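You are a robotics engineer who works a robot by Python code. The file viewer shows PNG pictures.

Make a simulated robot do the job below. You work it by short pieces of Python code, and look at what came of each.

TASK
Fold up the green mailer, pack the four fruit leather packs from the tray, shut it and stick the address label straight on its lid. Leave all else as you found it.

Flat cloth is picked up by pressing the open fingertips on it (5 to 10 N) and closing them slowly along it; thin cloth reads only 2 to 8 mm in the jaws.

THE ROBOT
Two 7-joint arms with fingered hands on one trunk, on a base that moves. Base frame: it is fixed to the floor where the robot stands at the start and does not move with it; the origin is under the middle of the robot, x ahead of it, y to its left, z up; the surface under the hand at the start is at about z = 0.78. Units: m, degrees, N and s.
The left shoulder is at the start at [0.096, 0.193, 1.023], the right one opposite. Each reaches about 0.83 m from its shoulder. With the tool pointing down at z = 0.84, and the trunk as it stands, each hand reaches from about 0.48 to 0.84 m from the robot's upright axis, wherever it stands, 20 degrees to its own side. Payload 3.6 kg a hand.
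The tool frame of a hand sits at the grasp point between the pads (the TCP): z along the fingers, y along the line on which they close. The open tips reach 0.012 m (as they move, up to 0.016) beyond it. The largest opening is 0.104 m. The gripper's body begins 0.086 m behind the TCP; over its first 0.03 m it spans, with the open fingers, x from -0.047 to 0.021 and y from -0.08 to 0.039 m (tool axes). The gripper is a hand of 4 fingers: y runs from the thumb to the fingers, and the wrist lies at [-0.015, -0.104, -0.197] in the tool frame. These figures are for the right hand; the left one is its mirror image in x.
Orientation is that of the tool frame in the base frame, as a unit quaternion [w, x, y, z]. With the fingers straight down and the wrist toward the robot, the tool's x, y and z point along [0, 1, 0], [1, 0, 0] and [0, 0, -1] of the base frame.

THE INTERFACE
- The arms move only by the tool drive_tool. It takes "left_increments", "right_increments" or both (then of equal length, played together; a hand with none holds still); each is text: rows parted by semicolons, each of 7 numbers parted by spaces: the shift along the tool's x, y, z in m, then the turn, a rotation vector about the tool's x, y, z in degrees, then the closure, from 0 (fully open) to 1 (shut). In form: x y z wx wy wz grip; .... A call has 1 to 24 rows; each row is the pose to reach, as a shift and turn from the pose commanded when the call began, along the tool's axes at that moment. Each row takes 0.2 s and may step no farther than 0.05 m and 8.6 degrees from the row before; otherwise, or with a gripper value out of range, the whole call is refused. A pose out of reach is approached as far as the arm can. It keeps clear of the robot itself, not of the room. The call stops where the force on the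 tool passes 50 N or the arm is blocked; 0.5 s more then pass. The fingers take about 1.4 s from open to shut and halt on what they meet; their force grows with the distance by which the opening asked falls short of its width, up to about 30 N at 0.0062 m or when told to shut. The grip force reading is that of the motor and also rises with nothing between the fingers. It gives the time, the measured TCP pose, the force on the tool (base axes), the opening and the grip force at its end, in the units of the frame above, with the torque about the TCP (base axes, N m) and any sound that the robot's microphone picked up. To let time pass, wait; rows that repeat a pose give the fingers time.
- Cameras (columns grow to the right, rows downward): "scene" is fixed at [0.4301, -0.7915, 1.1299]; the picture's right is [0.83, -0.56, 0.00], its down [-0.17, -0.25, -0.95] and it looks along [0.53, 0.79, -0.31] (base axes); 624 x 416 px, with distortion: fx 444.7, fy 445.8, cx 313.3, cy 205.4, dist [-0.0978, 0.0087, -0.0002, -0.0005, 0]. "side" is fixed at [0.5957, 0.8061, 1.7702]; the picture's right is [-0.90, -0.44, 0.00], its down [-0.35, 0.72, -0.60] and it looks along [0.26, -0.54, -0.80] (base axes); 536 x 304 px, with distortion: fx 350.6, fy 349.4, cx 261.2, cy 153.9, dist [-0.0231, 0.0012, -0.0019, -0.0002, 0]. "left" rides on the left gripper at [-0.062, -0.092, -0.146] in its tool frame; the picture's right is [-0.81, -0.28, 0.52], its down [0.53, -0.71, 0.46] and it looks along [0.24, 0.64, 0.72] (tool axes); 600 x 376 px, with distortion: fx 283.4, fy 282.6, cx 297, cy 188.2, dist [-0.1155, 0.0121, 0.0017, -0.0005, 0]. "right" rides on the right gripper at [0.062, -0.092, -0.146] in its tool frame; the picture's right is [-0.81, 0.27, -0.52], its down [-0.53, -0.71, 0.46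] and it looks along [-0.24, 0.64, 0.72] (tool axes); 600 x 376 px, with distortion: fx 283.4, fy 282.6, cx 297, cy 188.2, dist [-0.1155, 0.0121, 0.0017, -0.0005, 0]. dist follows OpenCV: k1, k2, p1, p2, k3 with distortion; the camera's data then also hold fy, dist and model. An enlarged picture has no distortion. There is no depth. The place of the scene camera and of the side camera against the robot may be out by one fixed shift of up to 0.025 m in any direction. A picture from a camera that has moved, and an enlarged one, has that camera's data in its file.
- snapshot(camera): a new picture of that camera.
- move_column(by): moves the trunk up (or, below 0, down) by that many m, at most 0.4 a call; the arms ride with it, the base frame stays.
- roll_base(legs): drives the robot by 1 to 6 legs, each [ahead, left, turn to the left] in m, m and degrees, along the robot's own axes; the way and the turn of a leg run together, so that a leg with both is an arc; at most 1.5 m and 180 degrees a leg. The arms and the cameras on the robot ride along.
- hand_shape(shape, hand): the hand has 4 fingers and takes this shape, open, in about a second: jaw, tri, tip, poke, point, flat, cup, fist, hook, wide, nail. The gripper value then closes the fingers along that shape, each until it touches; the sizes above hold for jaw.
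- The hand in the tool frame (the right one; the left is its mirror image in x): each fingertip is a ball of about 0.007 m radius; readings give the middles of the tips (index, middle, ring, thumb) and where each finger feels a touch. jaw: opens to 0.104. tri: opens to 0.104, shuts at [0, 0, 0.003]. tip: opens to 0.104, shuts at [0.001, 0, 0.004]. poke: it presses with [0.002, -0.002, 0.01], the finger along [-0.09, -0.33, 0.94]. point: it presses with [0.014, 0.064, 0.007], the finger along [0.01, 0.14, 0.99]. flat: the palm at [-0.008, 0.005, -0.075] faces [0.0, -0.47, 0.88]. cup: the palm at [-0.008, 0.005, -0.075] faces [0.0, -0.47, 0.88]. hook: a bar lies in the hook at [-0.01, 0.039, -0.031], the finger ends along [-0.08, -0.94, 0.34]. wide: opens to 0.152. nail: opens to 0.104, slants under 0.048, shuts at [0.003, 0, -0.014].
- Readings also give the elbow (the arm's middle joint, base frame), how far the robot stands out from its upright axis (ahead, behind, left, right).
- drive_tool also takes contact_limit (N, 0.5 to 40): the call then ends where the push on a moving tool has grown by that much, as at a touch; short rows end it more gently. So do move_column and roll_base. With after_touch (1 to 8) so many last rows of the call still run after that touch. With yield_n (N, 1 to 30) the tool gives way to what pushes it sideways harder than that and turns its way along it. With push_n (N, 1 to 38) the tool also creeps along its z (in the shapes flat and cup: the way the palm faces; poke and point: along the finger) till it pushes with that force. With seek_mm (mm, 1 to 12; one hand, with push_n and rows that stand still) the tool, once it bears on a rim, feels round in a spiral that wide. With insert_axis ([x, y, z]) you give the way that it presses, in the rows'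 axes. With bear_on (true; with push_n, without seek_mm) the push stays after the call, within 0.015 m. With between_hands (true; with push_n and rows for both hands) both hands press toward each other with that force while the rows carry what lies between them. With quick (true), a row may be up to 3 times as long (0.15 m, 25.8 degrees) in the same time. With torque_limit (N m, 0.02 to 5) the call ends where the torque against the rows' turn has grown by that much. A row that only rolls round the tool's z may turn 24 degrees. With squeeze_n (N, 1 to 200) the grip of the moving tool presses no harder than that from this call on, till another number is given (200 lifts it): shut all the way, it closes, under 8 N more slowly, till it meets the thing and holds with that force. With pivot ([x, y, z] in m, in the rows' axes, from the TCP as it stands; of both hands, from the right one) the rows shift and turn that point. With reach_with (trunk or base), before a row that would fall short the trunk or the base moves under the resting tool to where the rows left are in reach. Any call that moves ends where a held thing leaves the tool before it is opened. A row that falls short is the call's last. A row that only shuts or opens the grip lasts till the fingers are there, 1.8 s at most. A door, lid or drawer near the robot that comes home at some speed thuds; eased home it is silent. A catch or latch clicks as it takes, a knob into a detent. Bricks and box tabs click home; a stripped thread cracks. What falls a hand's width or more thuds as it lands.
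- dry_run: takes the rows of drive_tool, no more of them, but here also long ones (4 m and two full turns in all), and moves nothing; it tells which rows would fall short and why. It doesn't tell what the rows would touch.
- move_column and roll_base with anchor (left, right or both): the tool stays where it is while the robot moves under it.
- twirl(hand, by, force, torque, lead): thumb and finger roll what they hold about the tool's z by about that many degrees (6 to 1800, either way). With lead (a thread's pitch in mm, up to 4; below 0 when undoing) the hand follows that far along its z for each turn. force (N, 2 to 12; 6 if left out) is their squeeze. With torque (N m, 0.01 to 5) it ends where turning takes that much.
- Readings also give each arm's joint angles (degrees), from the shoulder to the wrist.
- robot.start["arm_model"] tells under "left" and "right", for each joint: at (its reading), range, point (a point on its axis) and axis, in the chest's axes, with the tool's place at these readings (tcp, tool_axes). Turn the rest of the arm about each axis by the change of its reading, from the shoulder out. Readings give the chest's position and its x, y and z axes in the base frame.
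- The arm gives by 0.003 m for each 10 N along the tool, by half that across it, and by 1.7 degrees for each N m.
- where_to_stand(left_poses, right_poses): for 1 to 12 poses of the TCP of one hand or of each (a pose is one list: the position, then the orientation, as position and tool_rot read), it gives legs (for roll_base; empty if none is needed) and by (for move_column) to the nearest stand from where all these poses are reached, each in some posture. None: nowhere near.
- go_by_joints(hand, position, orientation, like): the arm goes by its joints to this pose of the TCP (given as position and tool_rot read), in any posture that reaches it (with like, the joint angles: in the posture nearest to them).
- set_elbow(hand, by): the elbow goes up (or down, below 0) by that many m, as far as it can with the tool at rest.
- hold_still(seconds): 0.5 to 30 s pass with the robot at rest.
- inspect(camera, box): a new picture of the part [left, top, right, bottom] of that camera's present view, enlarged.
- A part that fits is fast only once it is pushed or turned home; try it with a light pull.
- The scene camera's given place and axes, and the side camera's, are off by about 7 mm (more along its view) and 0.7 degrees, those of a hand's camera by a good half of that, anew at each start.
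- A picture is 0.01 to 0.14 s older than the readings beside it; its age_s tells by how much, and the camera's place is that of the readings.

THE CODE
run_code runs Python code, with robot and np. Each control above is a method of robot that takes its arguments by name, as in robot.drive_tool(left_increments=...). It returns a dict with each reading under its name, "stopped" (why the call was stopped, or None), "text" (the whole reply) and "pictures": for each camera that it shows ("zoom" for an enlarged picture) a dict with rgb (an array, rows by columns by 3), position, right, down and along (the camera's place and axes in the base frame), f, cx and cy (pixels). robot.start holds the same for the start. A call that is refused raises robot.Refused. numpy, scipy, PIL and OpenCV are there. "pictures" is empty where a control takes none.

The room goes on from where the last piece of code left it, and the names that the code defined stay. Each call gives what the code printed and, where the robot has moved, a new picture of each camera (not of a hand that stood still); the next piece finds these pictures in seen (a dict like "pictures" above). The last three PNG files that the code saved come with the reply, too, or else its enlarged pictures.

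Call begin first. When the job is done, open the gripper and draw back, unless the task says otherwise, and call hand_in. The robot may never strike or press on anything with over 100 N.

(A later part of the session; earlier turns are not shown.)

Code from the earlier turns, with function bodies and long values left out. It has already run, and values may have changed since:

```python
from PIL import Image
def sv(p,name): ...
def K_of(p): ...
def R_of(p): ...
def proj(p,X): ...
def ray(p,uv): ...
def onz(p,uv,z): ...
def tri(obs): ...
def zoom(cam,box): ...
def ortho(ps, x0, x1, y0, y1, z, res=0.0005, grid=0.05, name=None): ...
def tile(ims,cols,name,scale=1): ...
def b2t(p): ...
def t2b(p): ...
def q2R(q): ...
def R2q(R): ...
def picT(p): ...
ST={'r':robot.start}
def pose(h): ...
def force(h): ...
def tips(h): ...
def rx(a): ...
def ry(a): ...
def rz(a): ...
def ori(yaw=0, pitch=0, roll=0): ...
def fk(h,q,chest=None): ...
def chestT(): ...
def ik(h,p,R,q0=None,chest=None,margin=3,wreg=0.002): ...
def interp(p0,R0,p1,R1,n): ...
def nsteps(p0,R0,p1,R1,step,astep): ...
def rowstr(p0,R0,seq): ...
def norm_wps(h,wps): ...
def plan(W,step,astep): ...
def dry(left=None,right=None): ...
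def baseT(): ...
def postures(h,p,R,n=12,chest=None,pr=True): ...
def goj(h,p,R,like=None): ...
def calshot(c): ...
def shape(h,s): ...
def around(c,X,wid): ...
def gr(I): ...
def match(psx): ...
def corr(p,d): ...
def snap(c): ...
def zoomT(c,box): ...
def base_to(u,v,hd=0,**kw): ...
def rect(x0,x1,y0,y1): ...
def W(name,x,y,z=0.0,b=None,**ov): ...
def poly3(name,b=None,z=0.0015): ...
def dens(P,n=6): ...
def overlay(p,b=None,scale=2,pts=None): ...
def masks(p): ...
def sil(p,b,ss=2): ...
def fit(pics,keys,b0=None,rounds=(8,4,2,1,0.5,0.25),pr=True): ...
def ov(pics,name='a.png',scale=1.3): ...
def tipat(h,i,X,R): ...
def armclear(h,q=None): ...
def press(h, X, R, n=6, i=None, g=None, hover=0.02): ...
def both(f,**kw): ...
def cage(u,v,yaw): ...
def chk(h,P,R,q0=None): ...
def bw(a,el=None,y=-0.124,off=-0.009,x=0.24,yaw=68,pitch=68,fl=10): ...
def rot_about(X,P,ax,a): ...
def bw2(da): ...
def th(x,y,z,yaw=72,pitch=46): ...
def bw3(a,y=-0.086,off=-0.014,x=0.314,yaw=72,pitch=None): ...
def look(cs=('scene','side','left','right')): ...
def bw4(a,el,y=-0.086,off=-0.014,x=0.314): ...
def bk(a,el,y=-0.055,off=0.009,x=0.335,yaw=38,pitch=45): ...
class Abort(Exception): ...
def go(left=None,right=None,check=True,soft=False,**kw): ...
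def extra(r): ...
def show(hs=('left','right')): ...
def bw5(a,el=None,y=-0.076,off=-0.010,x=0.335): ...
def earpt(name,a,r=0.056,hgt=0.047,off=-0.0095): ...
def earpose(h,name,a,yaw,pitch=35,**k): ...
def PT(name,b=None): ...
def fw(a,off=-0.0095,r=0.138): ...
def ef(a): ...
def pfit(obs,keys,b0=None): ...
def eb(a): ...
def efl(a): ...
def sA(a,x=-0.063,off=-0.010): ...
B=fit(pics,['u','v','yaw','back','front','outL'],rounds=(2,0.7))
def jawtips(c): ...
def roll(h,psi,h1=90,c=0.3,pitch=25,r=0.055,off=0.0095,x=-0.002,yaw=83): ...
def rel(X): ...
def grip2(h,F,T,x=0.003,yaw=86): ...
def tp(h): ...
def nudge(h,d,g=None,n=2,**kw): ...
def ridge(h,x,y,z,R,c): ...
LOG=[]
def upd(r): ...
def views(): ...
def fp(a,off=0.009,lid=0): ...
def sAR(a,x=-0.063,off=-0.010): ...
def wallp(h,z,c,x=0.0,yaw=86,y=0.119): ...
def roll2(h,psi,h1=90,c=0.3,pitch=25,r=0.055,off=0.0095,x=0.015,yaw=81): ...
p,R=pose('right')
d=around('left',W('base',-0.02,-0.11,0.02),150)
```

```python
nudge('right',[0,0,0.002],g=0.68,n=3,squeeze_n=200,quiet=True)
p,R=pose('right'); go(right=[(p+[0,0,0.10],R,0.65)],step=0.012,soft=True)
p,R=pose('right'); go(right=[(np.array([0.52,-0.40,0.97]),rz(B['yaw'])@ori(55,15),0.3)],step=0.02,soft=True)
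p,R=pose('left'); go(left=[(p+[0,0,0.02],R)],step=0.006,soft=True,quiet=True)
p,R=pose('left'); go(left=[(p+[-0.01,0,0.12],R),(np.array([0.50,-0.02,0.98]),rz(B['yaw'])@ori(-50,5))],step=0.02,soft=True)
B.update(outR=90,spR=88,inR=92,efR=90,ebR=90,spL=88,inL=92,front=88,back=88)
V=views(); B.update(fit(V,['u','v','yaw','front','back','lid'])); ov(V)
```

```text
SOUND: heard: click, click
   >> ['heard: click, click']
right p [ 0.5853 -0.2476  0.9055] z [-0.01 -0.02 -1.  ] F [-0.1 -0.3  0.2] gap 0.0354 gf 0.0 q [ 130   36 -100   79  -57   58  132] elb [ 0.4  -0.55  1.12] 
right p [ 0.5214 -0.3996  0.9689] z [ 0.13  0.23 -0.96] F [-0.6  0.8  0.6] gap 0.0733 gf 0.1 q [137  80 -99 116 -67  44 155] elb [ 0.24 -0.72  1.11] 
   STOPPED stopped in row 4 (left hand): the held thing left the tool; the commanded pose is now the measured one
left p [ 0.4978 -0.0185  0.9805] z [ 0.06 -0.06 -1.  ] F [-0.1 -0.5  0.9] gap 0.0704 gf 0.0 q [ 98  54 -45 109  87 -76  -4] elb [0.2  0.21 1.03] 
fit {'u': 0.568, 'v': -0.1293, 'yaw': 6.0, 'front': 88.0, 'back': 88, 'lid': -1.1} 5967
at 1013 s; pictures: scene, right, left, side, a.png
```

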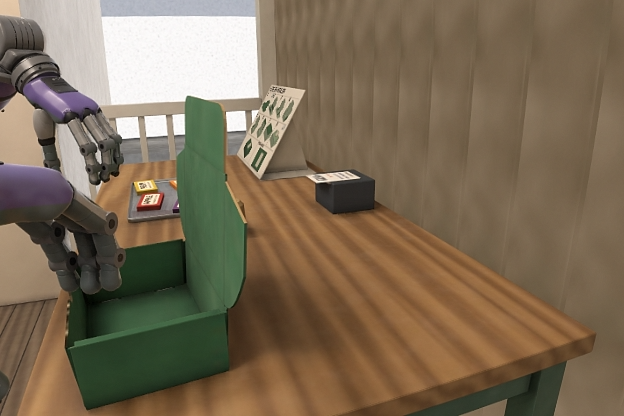

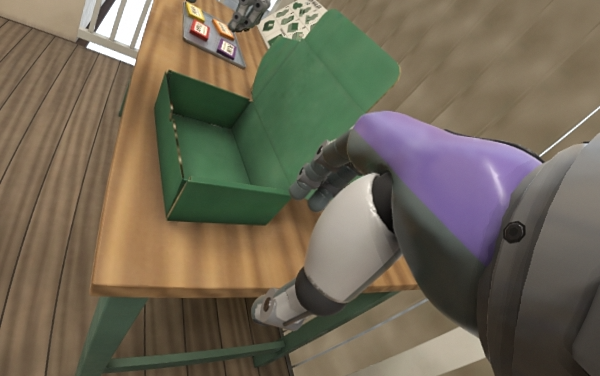

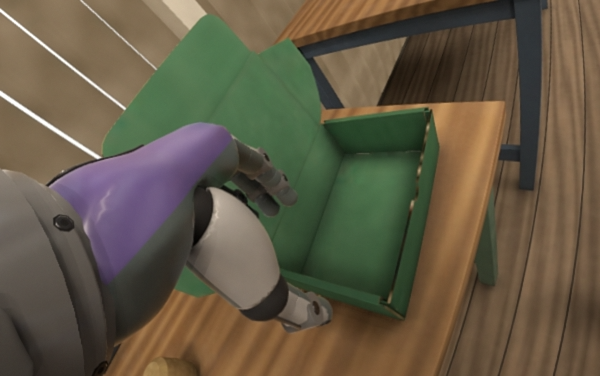

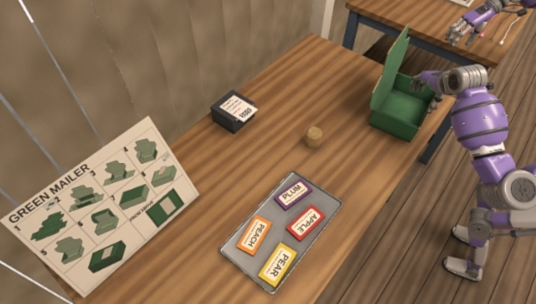

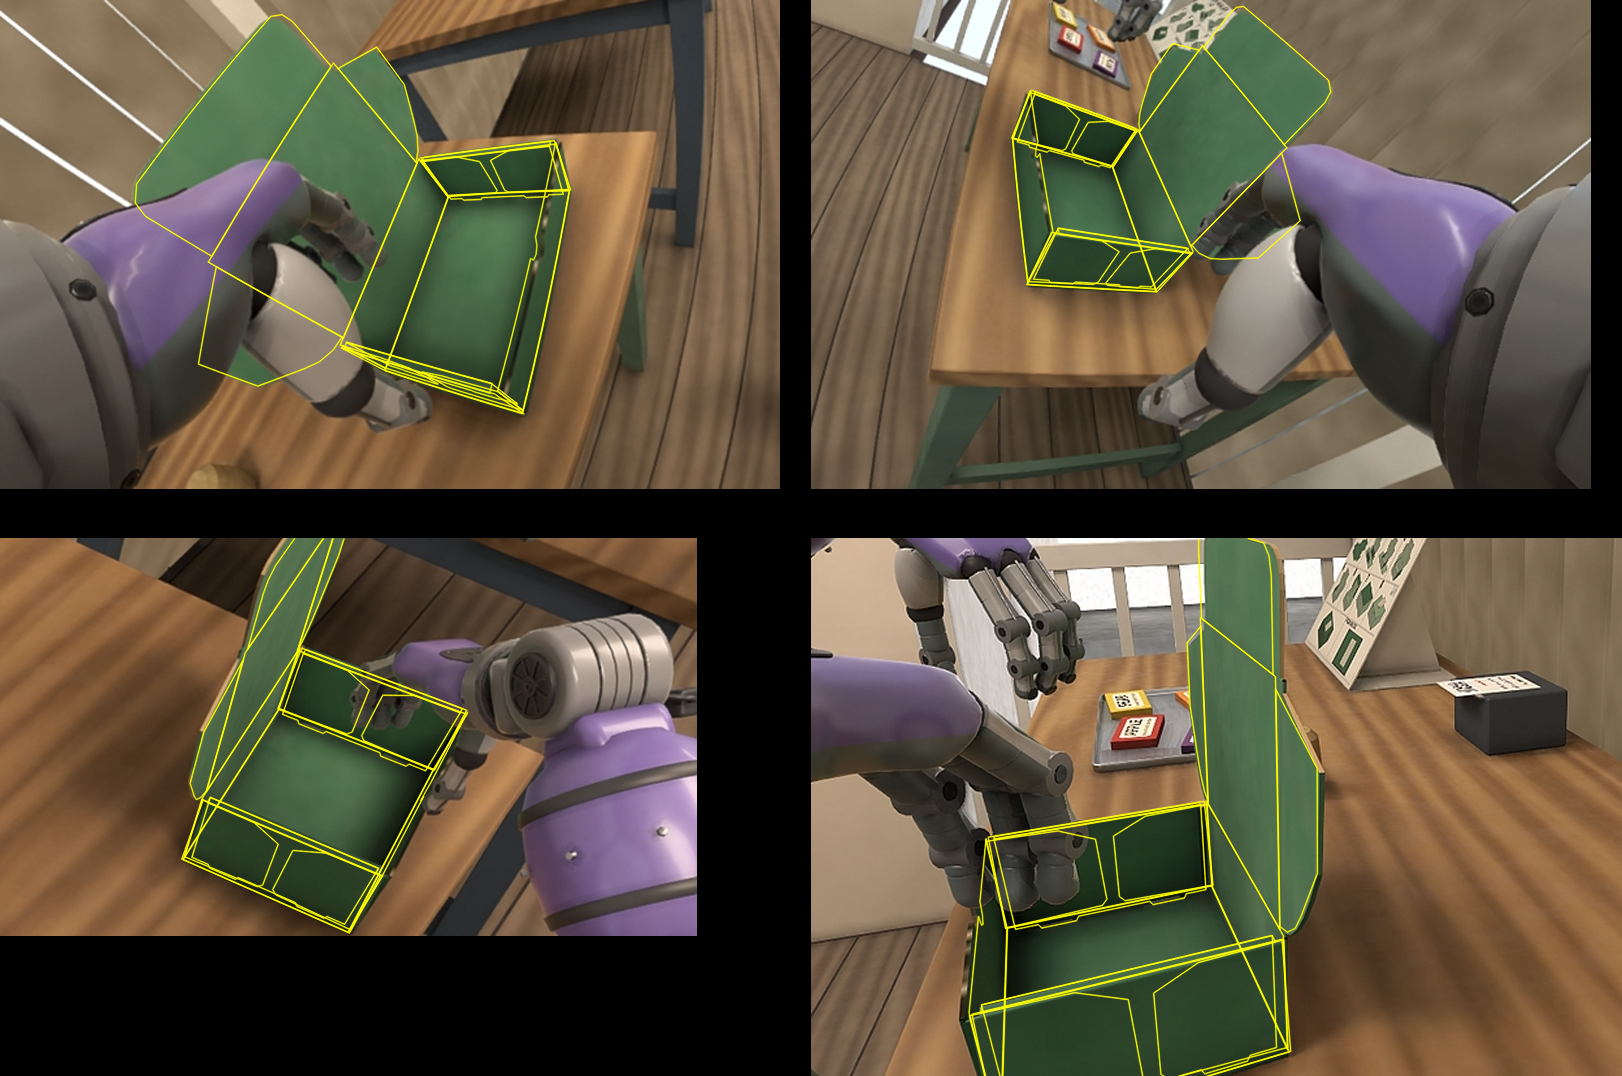

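```python
print([ (t.split('\n')[0]) for t in LOG if 'click' in t])
a=around('left',W('base',0.0,-0.113,0.003),100); b=around('right',W('base',0.0,0.113,0.003),100); c=around('scene',W('base',0.0,0.113,0.003),110); d=around('side',W('base',0.0,-0.113,0.01),70)
tile([a['rgb'],b['rgb'],c['rgb'],d['rgb']],2,'t.png',1.3)
```

```text
['clock: 867.1', 'clock: 1001.8', 'clock: 1004.4']
at 1013 s; pictures: t.png
```

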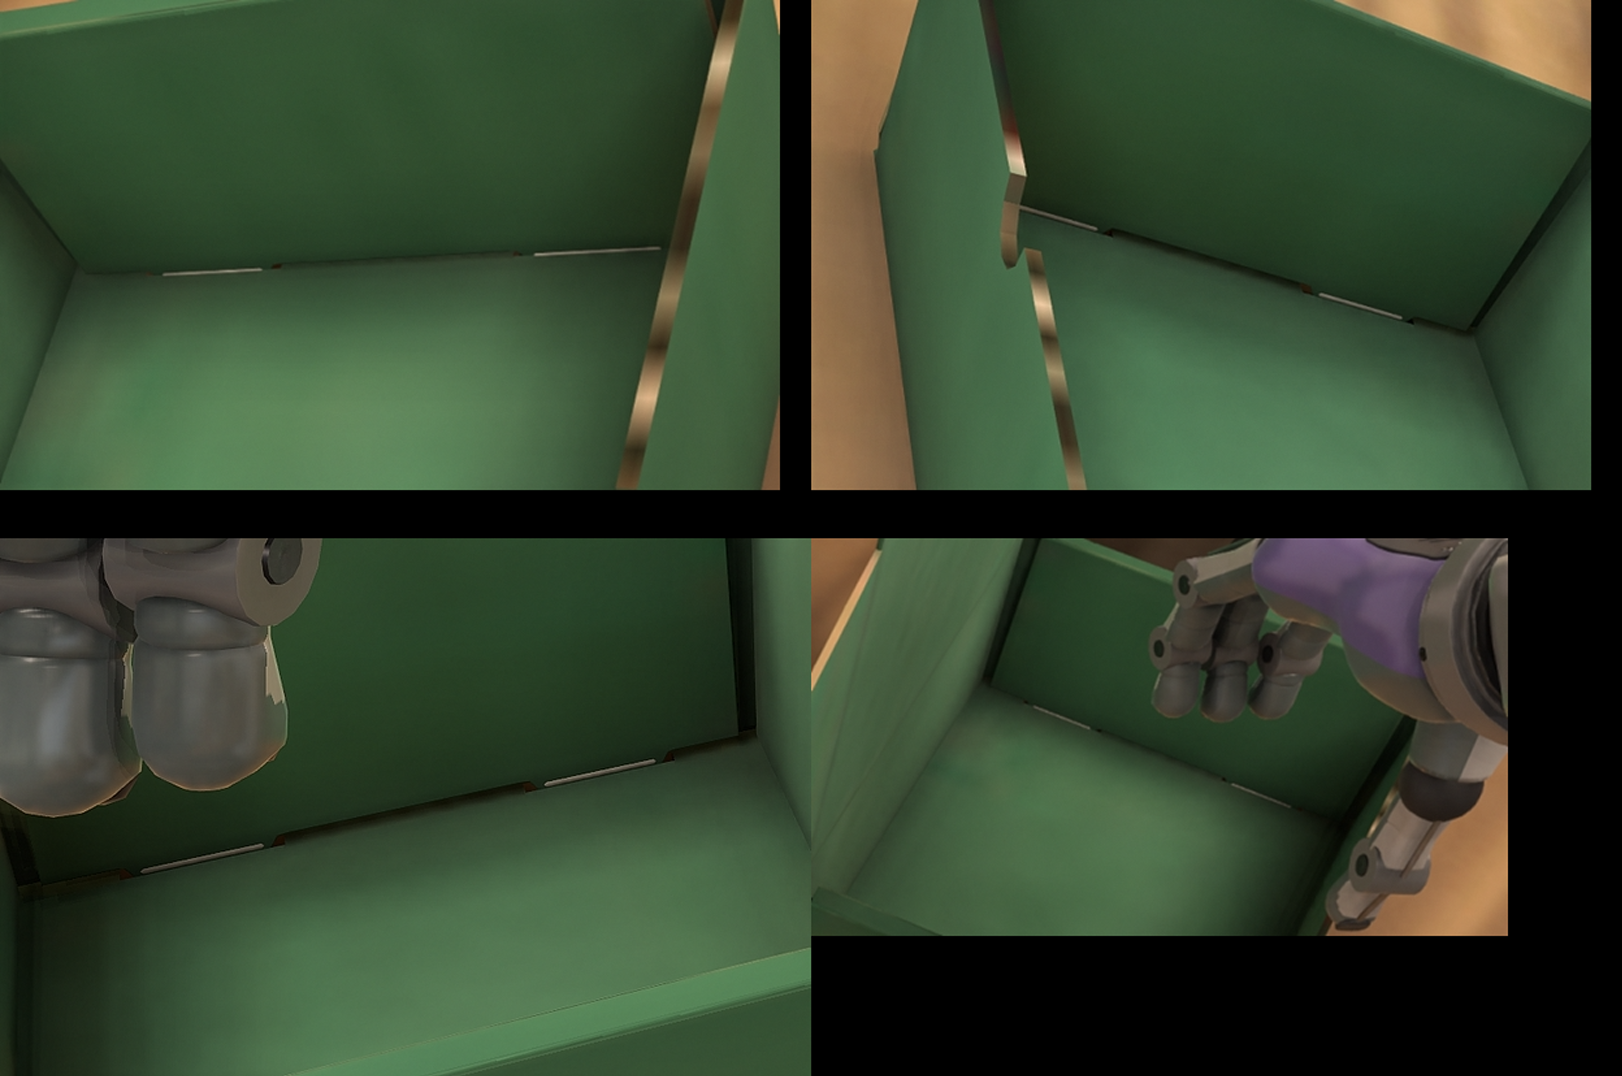

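```python
Rl=rz(B['yaw'])@rx(3)@ori(-16,2)
p,R=pose('left'); go(left=[(np.array([0.53,-0.005,0.93]),Rl,0.5)],step=0.015)
Pt=tipat('left',0,W('base',0.0,0.118,0.098),Rl)
go(left=[(Pt,Rl,0.5)]*2,step=0.008); tp('left')
c=around('left',W('base',-0.03,0.117,0.08),150); d=around('right',W('base',0,0.117,0.08),110); ov([c,d])
```

```text
left p [ 0.5303 -0.0051  0.9288] z [ 0.03  0.05 -1.  ] F [-0.4 -0.3  0.6] gap 0.0494 gf 0.0 q [ 98  49 -52 112  57 -82  33] elb [0.22 0.2  1.02] 
left p [ 0.5255 -0.0031  0.8813] z [ 0.03  0.05 -1.  ] F [ 0.5  0.  -0.8] gap 0.0514 gf 0.1 q [ 92  51 -55 113  52 -76  34] elb [0.2 0.2 1. ] 
tips [0.0015, 0.1153, 0.0968] [0.0061, 0.132, 0.0974] [0.0122, 0.147, 0.1025] [-0.0602, 0.1392, 0.0976]
at 1017 s; pictures: scene, left, side, a.png
```

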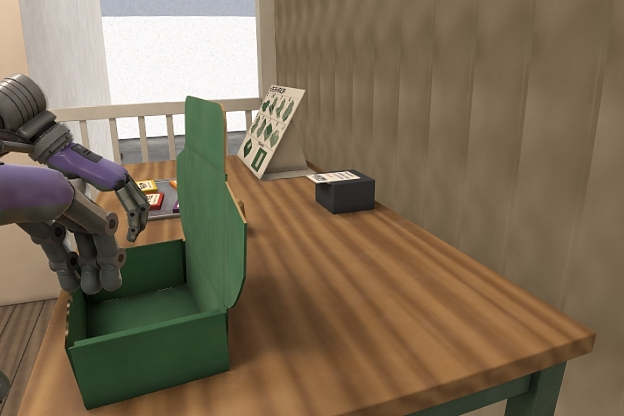

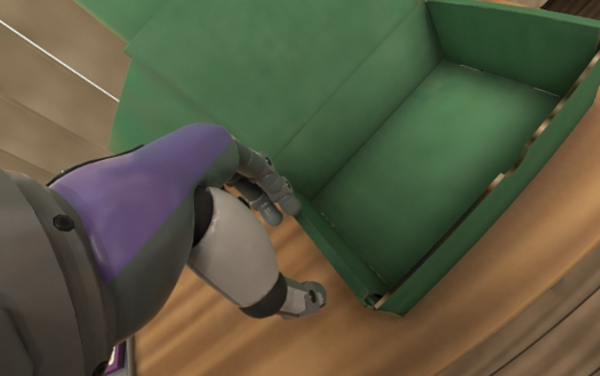

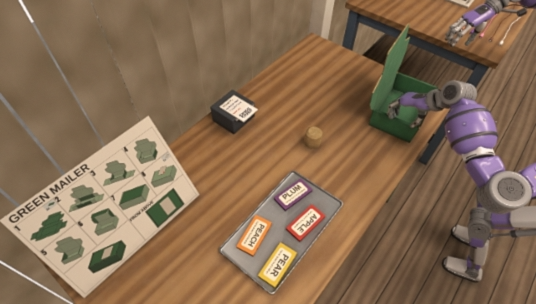

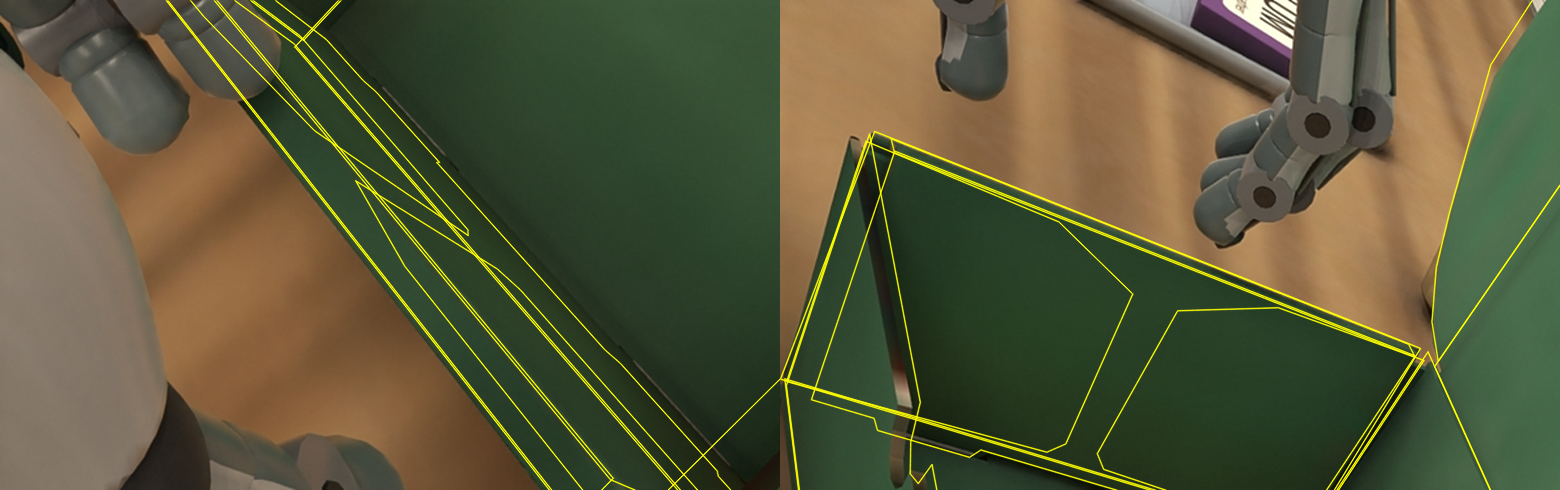

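```python
def gapview(): return around('scene',W('base',0.04,0.113,0.003),50)['rgb']
g0=gapview()
Pt=tipat('left',0,W('base',0.0,0.1185,0.094),Rl)
go(left=[(Pt,Rl)]*2,step=0.004,quiet=True); tp('left')
go(left=[(Pt+[0,0,-0.009],Rl)],step=0.002,contact_limit=3); tp('left')
for i in range(7):
    p,R=pose('left'); go(left=[(p+[0,0,-0.0035],R)]*2,step=0.002); tp('left')
    if force('left')[2]>34 or rel(tips('left')[0])[2]<0.083: break
g1=gapview()
for i in range(3):
    p,R=pose('left'); go(left=[(p+[0,0,0.010],R)],step=0.004,quiet=True,soft=True)
g2=gapview(); tile([g0,g1,g2],2,'t.png',1.2)
```

```text
tips [0.0013, 0.1195, 0.0943] [0.0058, 0.1362, 0.0949] [0.0119, 0.1513, 0.0999] [-0.0604, 0.1434, 0.0951]
   STOPPED stopped in row 5 (left hand): the force on the tool changed by as much as was asked; the commanded pose now lies on the row's line, as far along as the tool got
left p [ 0.5241 -0.0012  0.8725] z [ 0.04  0.04 -1.  ] F [ 0.1 -0.2  1.1] gap 0.0516 gf 0.1 q [ 90  52 -55 114  51 -74  34] elb [0.2 0.2 1. ] {'i': [-0.006, 0.035, 0.012]}
tips [0.0004, 0.1174, 0.0883] [0.0049, 0.1341, 0.0889] [0.0109, 0.1492, 0.0939] [-0.0613, 0.1412, 0.0885]
left p [ 0.5239 -0.0012  0.8724] z [ 0.04  0.04 -1.  ] F [-1.8 -0.6  6. ] gap 0.0513 gf 0.1 q [ 90  52 -55 114  51 -74  34] elb [0.2 0.2 1. ] {'i': [-0.008, 0.034, 0.012]}
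tips [-0.001, 0.1174, 0.0883] [0.0047, 0.1342, 0.0891] [0.0107, 0.1493, 0.0941] [-0.0615, 0.1413, 0.0881]
   SOUND: heard: click, click
   >> ['heard: click, click']
left p [ 0.5238 -0.0004  0.8716] z [ 0.05  0.04 -1.  ] F [-0.9 -0.5  7.9] gap 0.0513 gf 0.0 q [ 89  52 -55 114  50 -73  34] elb [0.2 0.2 1. ] {'i': [-0.007, 0.035, 0.011]}
tips [-0.001, 0.1182, 0.0877] [0.0047, 0.135, 0.0886] [0.0107, 0.1501, 0.0936] [-0.0615, 0.1421, 0.0871]
   SOUND: heard: click, click
   >> ['heard: click, click']
left p [ 0.5234 -0.0015  0.8711] z [ 0.06  0.04 -1.  ] F [-2.  -0.4 12. ] gap 0.0513 gf 0.1 q [ 89  52 -55 115  50 -73  34] elb [0.2 0.2 1. ] {'i': [-0.005, 0.035, 0.012]}
tips [-0.0003, 0.1177, 0.0879] [0.0043, 0.1338, 0.0882] [0.0103, 0.149, 0.0933] [-0.0619, 0.141, 0.0864]
left p [ 0.5231 -0.0018  0.8699] z [ 0.07  0.04 -1.  ] F [-2.8 -0.4 17.8] gap 0.0517 gf 0.1 q [ 89  52 -55 115  50 -72  35] elb [0.19 0.2  0.99] {'i': [-0.006, 0.036, 0.012]}
tips [-0.0011, 0.117, 0.0868] [0.0039, 0.1336, 0.0873] [0.0099, 0.1487, 0.0924] [-0.0623, 0.1408, 0.0849]
left p [ 0.5233 -0.0005  0.8691] z [ 0.08  0.03 -1.  ] F [-2.6  0.1 22.4] gap 0.0513 gf 0.1 q [ 88  53 -55 115  49 -72  35] elb [0.19 0.21 1.  ] {'i': [-0.005, 0.034, 0.011]}
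tips [-0.0014, 0.1183, 0.0859] [0.0043, 0.1348, 0.0868] [0.0102, 0.1499, 0.0919] [-0.0631, 0.1424, 0.0831]
left p [ 0.5234 -0.0026  0.8698] z [ 0.08  0.03 -1.  ] F [-5.9 -0.2 27.8] gap 0.0496 gf 0.1 q [ 88  53 -54 115  49 -71  35] elb [0.19 0.2  1.  ] {'i': [-0.006, 0.034, 0.012]}
tips [-0.0028, 0.1165, 0.0865] [0.0042, 0.1326, 0.0877] [0.0101, 0.1477, 0.0928] [-0.0632, 0.1402, 0.0835]
left p [ 0.5246 -0.0025  0.8682] z [ 0.09  0.03 -1.  ] F [-6.  -0.6 30.4] gap 0.0517 gf 0.0 q [ 88  53 -54 115  48 -70  35] elb [0.19 0.21 0.99] {'i': [-0.006, 0.034, 0.01]}
tips [-0.0002, 0.1163, 0.0875] [0.0054, 0.1325, 0.0864] [0.0113, 0.1476, 0.0914] [-0.0619, 0.1402, 0.0817]
at 1028 s; pictures: scene, side, t.png
```

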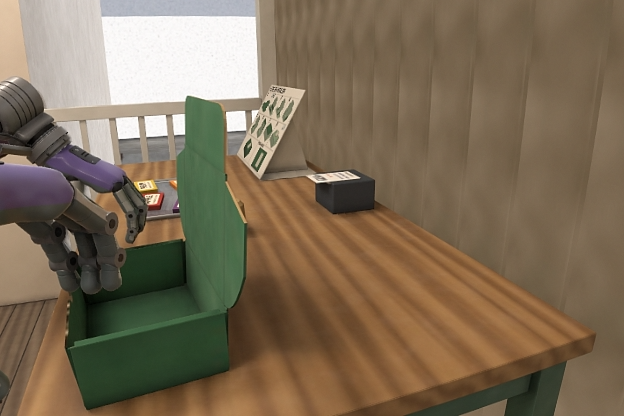

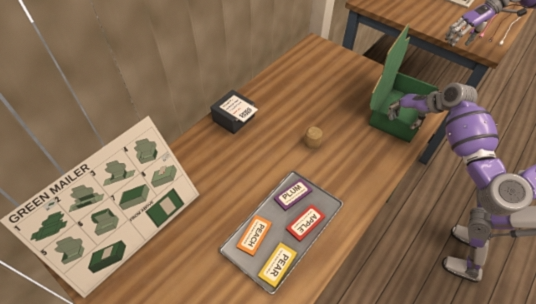

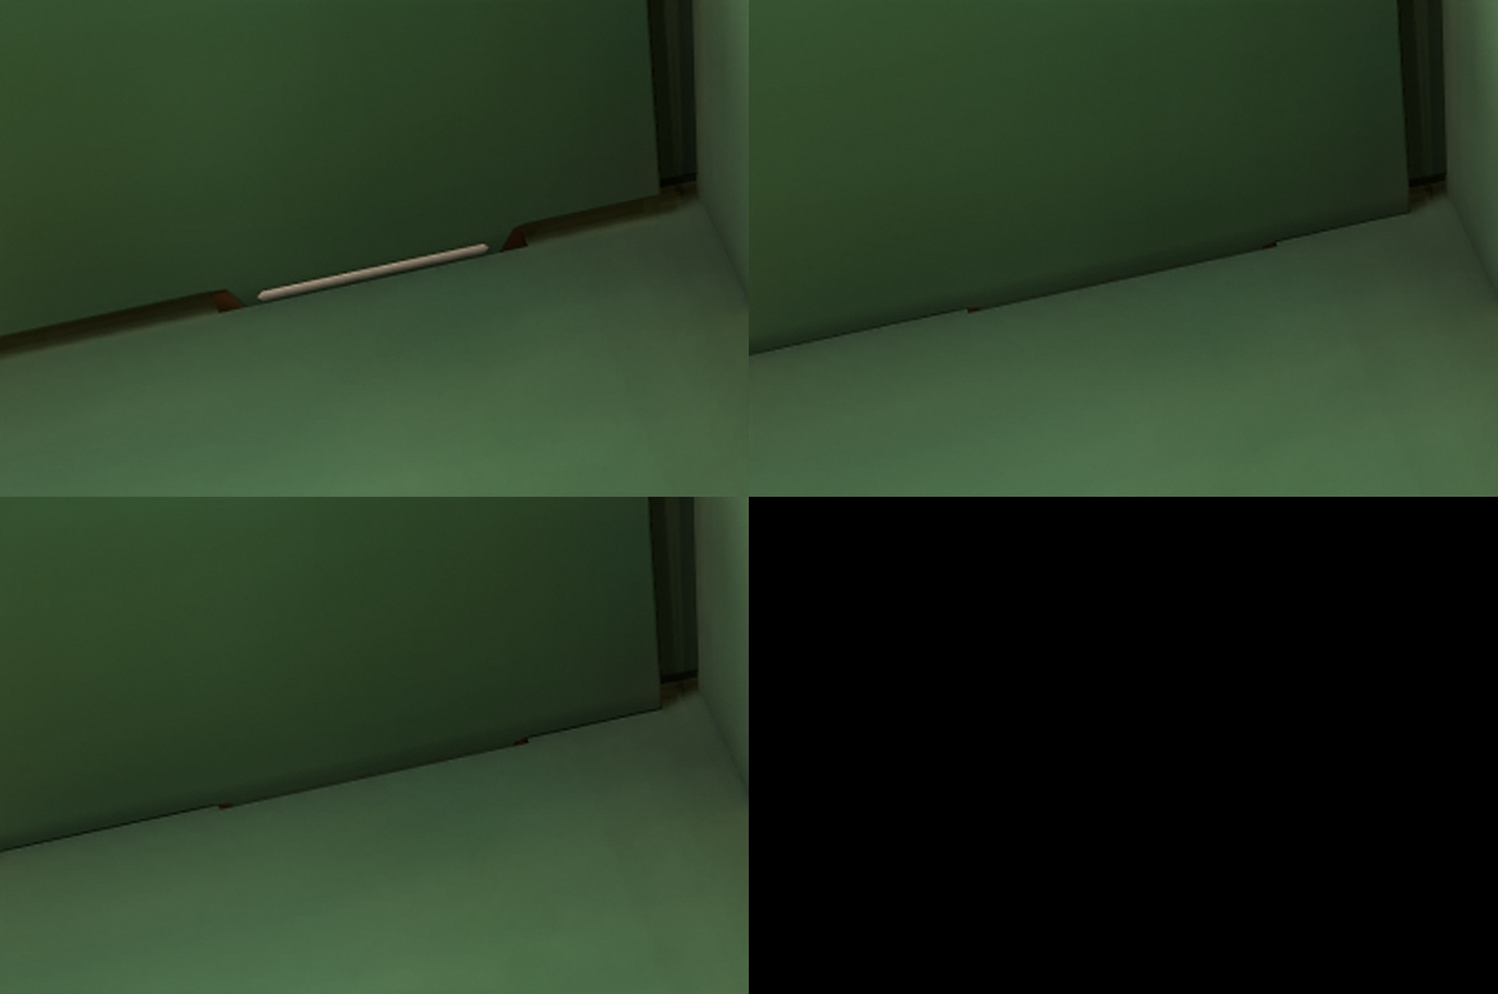

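```python
def jpath(h,Pg,Rg,like,pr=True):
    q0=np.array(ST['r'][h+'_joint angles']); q,e,a=ik(h,np.array(Pg),Rg,np.array(like,float)); print(np.round(q),round(e,4),round(a,2))
    for t in np.linspace(0,1,7):
        o=fk(h,q0+(q-q0)*t); print('  ',np.round(o[0],3),np.round(o[1][:,2],2),'elb',np.round(o[2][3],2))
    return q
p,R=pose('left'); go(left=[(p+[0,0,0.03],R)],step=0.01,quiet=True)
Pg=[0.50,-0.50,1.02]; Rg=ori(25,10)
q=jpath('right',Pg,Rg,[85,50,-50,105,70,-70,10])
```

```text
[ 93.  95. -42. 127.  88. -59.  21.] 0.0 0.0
   [ 0.521 -0.4    0.967] [ 0.12  0.23 -0.97] elb [ 0.24 -0.72  1.11]
   [ 0.53  -0.357  1.053] [ 0.3   0.57 -0.77] elb [ 0.22 -0.73  1.11]
   [ 0.561 -0.37   1.13 ] [ 0.51  0.67 -0.53] elb [ 0.21 -0.73  1.1 ]
   [ 0.596 -0.419  1.16 ] [ 0.69  0.55 -0.46] elb [ 0.2  -0.74  1.1 ]
   [ 0.608 -0.471  1.133] [ 0.71  0.35 -0.61] elb [ 0.19 -0.74  1.11]
   [ 0.578 -0.499  1.074] [ 0.51  0.19 -0.84] elb [ 0.17 -0.74  1.11]
   [ 0.5  -0.5   1.02] [ 0.16  0.07 -0.98] elb [ 0.16 -0.74  1.12]
at 1029 s; pictures: scene, left, side
```

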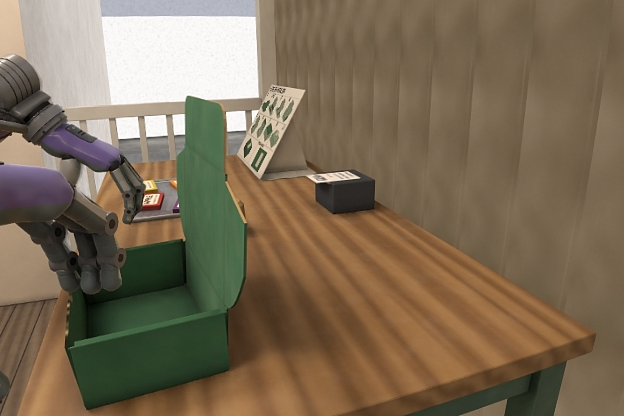

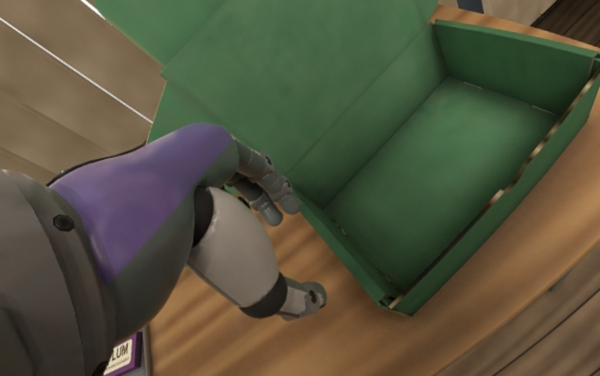

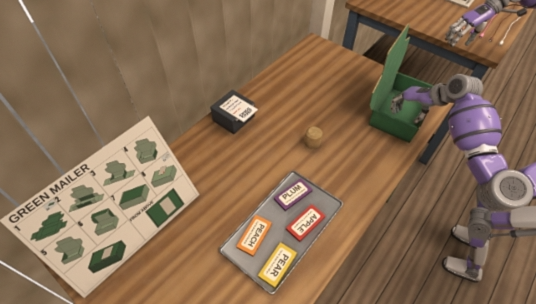

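```python
goj('right',np.array(Pg),Rg,like=q)
Rl=rz(B['yaw'])@rx(3)@ori(-12,2)
Pt=tipat('left',0,W('base',0.012,-0.1175,0.097),Rl)
go(left=[(Pt+[0,0,0.025],Rl,0.5)],step=0.02); go(left=[(Pt,Rl,0.5)]*2,step=0.008); tp('left')
c=around('left',W('base',-0.02,-0.117,0.08),150); d=around('right',W('base',0,-0.117,0.08),130); ov([c,d])
```

```text
[]
right p [ 0.5018 -0.4988  1.0172] z [ 0.15  0.07 -0.99] F [ 0.6  0.1 -1.4] gap 0.0736 gf 0.1 q [102  94 -51 127  87 -59  22] elb [ 0.16 -0.74  1.12] 
left p [ 0.5622 -0.2359  0.9082] z [ 0.03  0.05 -1.  ] F [0.2 0.1 0.5] gap 0.0524 gf 0.0 q [102  12 -66  99  36 -93  55] elb [0.33 0.03 1.01] 
left p [ 0.5585 -0.2353  0.8803] z [ 0.02  0.05 -1.  ] F [ 0.9  0.4 -0.1] gap 0.0524 gf 0.0 q [ 99  12 -68  98  34 -91  56] elb [0.33 0.03 0.99] 
tips [0.0101, -0.117, 0.0961] [0.0144, -0.0998, 0.0963] [0.0194, -0.0843, 0.1014] [-0.0535, -0.0973, 0.096]
at 1037 s; pictures: scene, right, left, side, a.png
```

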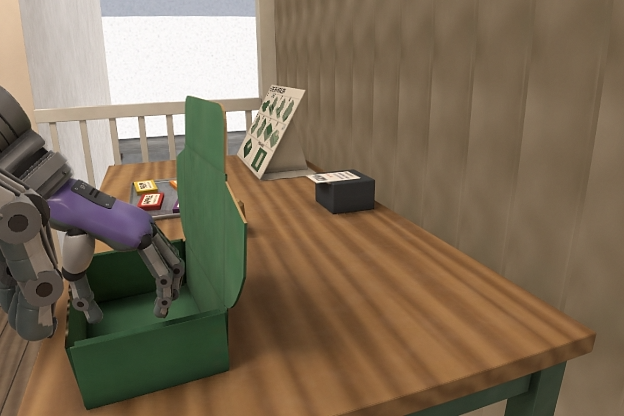

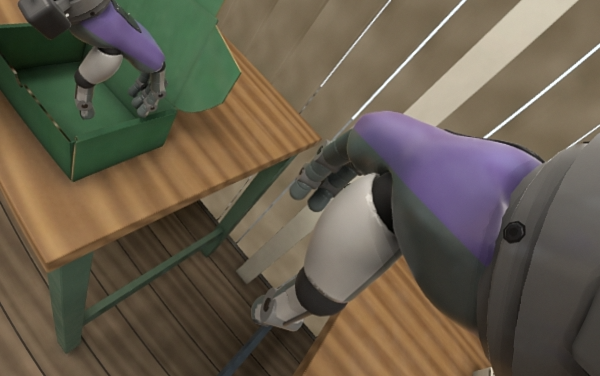

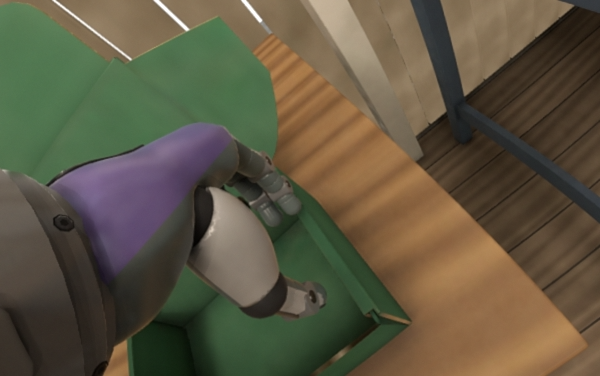

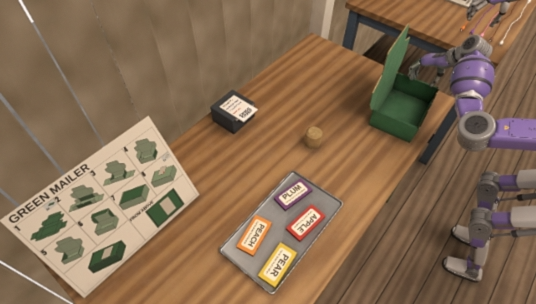

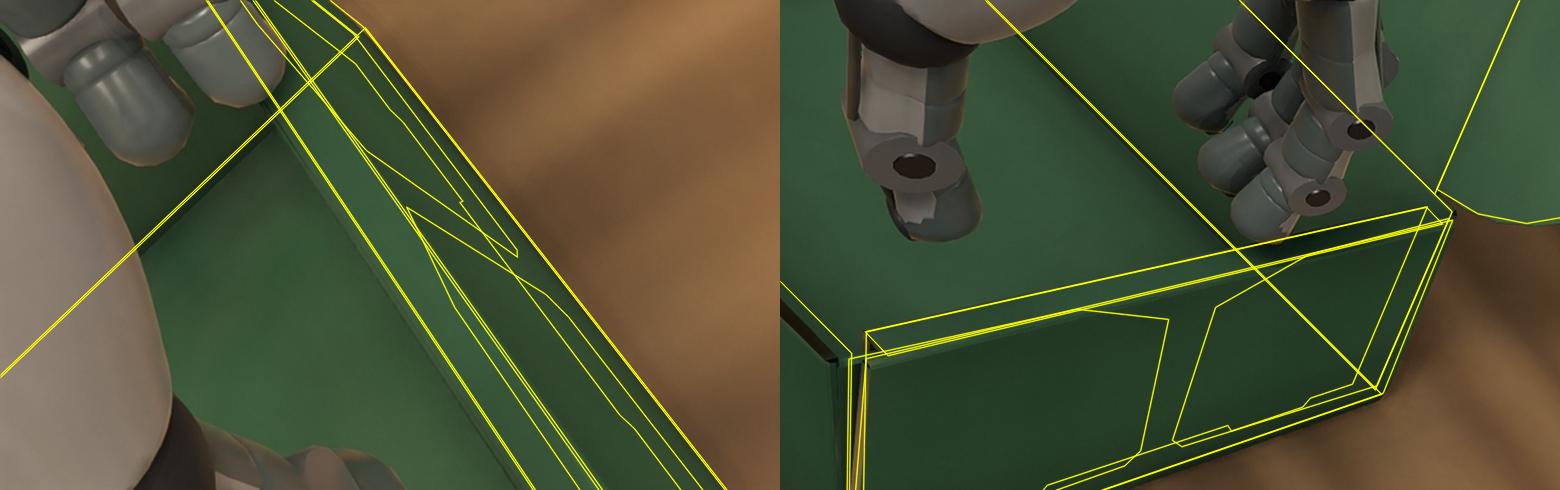

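```python
Pt=tipat('left',0,W('base',0.012,-0.1168,0.094),Rl)
go(left=[(Pt+[0,0,-0.009],Rl)],step=0.002,contact_limit=3); tp('left')
for i in range(7):
    p,R=pose('left'); go(left=[(p+[0,0,-0.0035],R)]*2,step=0.002); tp('left')
    if force('left')[2]>25 or rel(tips('left')[0])[2]<0.082: break
for i in range(3):
    p,R=pose('left'); go(left=[(p+[0,0,0.010],R)],step=0.004,quiet=True,soft=True)
go(left=[(np.array([0.53,-0.06,0.95]),rz(B['yaw'])@ori(-30,3),0.3)],step=0.02)
a=around('left',W('base',0.0,-0.113,0.003),100); b=around('right',W('base',0.0,0.113,0.003),80); c=around('scene',W('base',0.0,0.113,0.003),110); d=around('side',W('base',0.0,-0.113,0.01),70)
tile([a['rgb'],b['rgb'],c['rgb'],d['rgb']],2,'t.png',1.2)
```

```text
STOPPED stopped in row 6 (left hand): the force on the tool changed by as much as was asked; the commanded pose now lies on the row's line, as far along as the tool got
left p [ 0.5605 -0.2337  0.8721] z [ 0.03  0.05 -1.  ] F [-0.  -0.4  0.7] gap 0.0524 gf 0.1 q [ 98  13 -68  98  33 -90  55] elb [0.33 0.03 0.99] {'i': [-0.002, 0.036, 0.011]}
tips [0.0122, -0.1159, 0.0882] [0.0166, -0.0988, 0.0885] [0.0217, -0.0833, 0.0935] [-0.0512, -0.0955, 0.0875]
left p [ 0.562  -0.2346  0.8712] z [ 0.04  0.04 -1.  ] F [0.2 0.5 5. ] gap 0.052 gf 0.1 q [ 98  13 -68  98  33 -90  56] elb [0.32 0.03 0.99] {'i': [-0.001, 0.035, 0.011]}
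tips [0.0136, -0.117, 0.0874] [0.0181, -0.0998, 0.0877] [0.0232, -0.0844, 0.0928] [-0.0498, -0.0965, 0.0864]
left p [ 0.5621 -0.2349  0.8707] z [ 0.05  0.04 -1.  ] F [-0.3  0.2 10.1] gap 0.052 gf 0.0 q [ 98  13 -68  99  32 -89  56] elb [0.33 0.03 0.99] {'i': [-0.001, 0.035, 0.012]}
tips [0.0137, -0.1172, 0.0874] [0.0181, -0.1, 0.0876] [0.0231, -0.0846, 0.0926] [-0.0497, -0.0969, 0.0855]
left p [ 0.5621 -0.237   0.87  ] z [ 0.06  0.04 -1.  ] F [-0.8  1.1 16.7] gap 0.0517 gf 0.1 q [ 97  13 -68  99  31 -89  56] elb [0.32 0.03 0.99] {'i': [-0.002, 0.035, 0.01]}
tips [0.0129, -0.1194, 0.0876] [0.0179, -0.1023, 0.0871] [0.023, -0.0869, 0.0921] [-0.0498, -0.099, 0.0846]
left p [ 0.5607 -0.2355  0.8699] z [ 0.07  0.04 -1.  ] F [-2.5  1.3 20.3] gap 0.0521 gf 0.1 q [ 97  13 -69  99  31 -89  56] elb [0.32 0.04 0.98] {'i': [-0.004, 0.033, 0.011]}
tips [0.0122, -0.1181, 0.0891] [0.0167, -0.1006, 0.0874] [0.0217, -0.0851, 0.0924] [-0.051, -0.0974, 0.0842]
left p [ 0.5622 -0.2357  0.8688] z [ 0.07  0.04 -1.  ] F [-2.9  0.6 24.6] gap 0.052 gf 0.1 q [ 97  13 -69 100  30 -88  56] elb [0.32 0.03 0.98] {'i': [-0.004, 0.035, 0.011]}
tips [0.0138, -0.118, 0.0864] [0.0182, -0.1009, 0.0865] [0.0231, -0.0854, 0.0916] [-0.0495, -0.0978, 0.0828]
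left p [ 0.5616 -0.2367  0.869 ] z [ 0.08  0.03 -1.  ] F [-5.1  0.3 30.4] gap 0.052 gf 0.0 q [ 96  13 -69 100  30 -88  57] elb [0.32 0.03 0.98] {'i': [-0.004, 0.035, 0.011]}
tips [0.0145, -0.1188, 0.0872] [0.0175, -0.102, 0.0869] [0.0225, -0.0865, 0.0919] [-0.0501, -0.0987, 0.0827]
left p [ 0.5301 -0.0585  0.9499] z [ 0.05 -0.02 -1.  ] F [-0.2  0.1  0.1] gap 0.0711 gf 0.1 q [ 97  45 -51 111  64 -78  23] elb [0.24 0.18 1.02]
at 1049 s; pictures: scene, left, side, t.png
```

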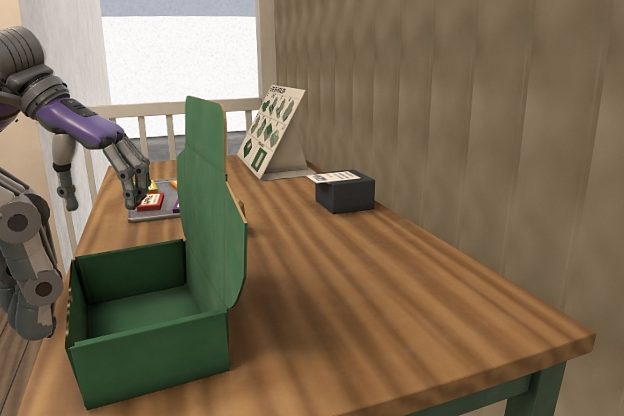

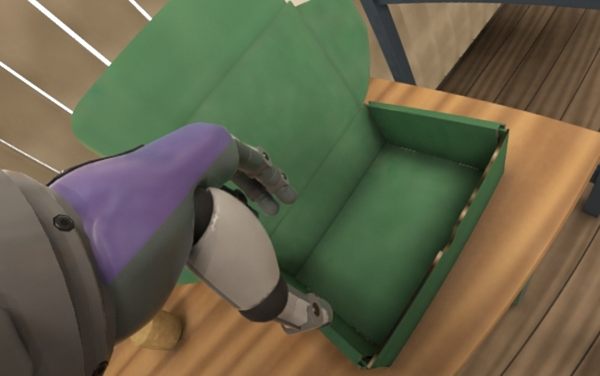

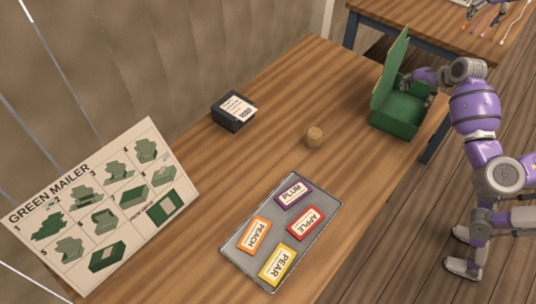

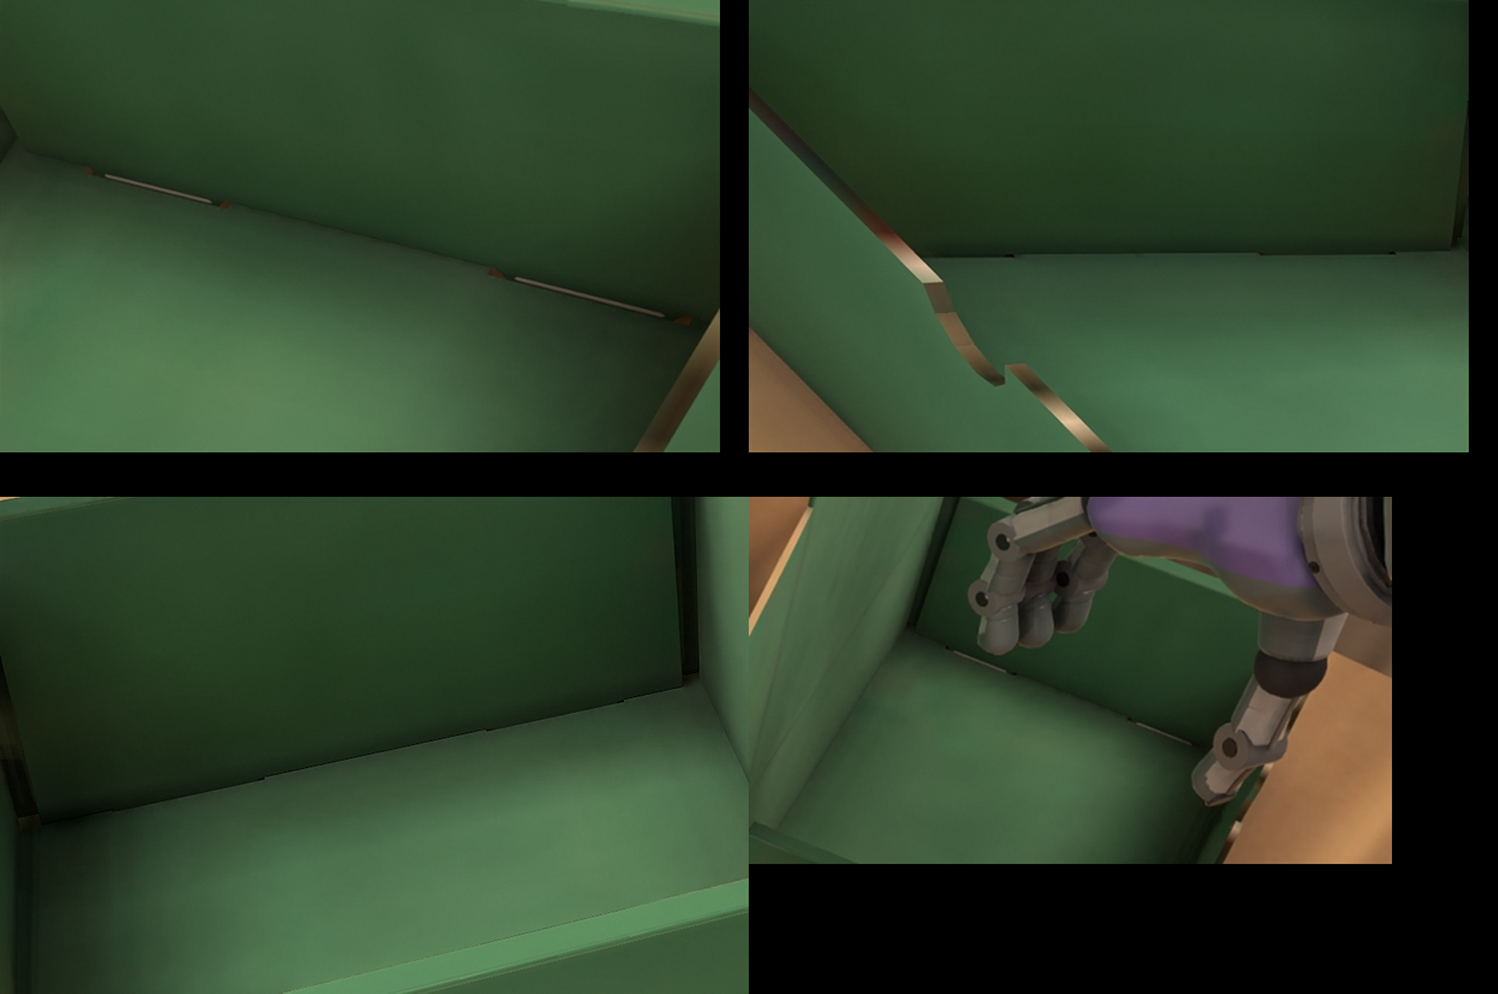

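```python
Rv=rz(B['yaw'])@ori(-70,42); Pv=W('base',-0.005,-0.03,0.115)
print('cam',rel(Pv+Rv@[-0.062,-0.092,-0.146]),'wrist',rel(Pv+Rv@[0.015,-0.104,-0.197]))
go(left=[(Pv,Rv,0.85)],step=0.015)
a=around('left',W('base',0.04,-0.113,0.003),100); b=around('left',W('base',-0.04,-0.113,0.003),100); tile([a['rgb'],b['rgb']],2,'t.png',1.35)
```

```text
cam [-0.1201  0.1048  0.1619] wrist [-0.0624  0.1716  0.1918]
left p [ 0.5658 -0.1587  0.8947] z [ 0.29 -0.6  -0.75] F [-0.2  0.5  0.3] gap 0.0188 gf 10.4 q [ 73  32 -38  89 108 -48 -58] elb [0.22 0.12 0.92]
at 1052 s; pictures: scene, left, side, t.png
```

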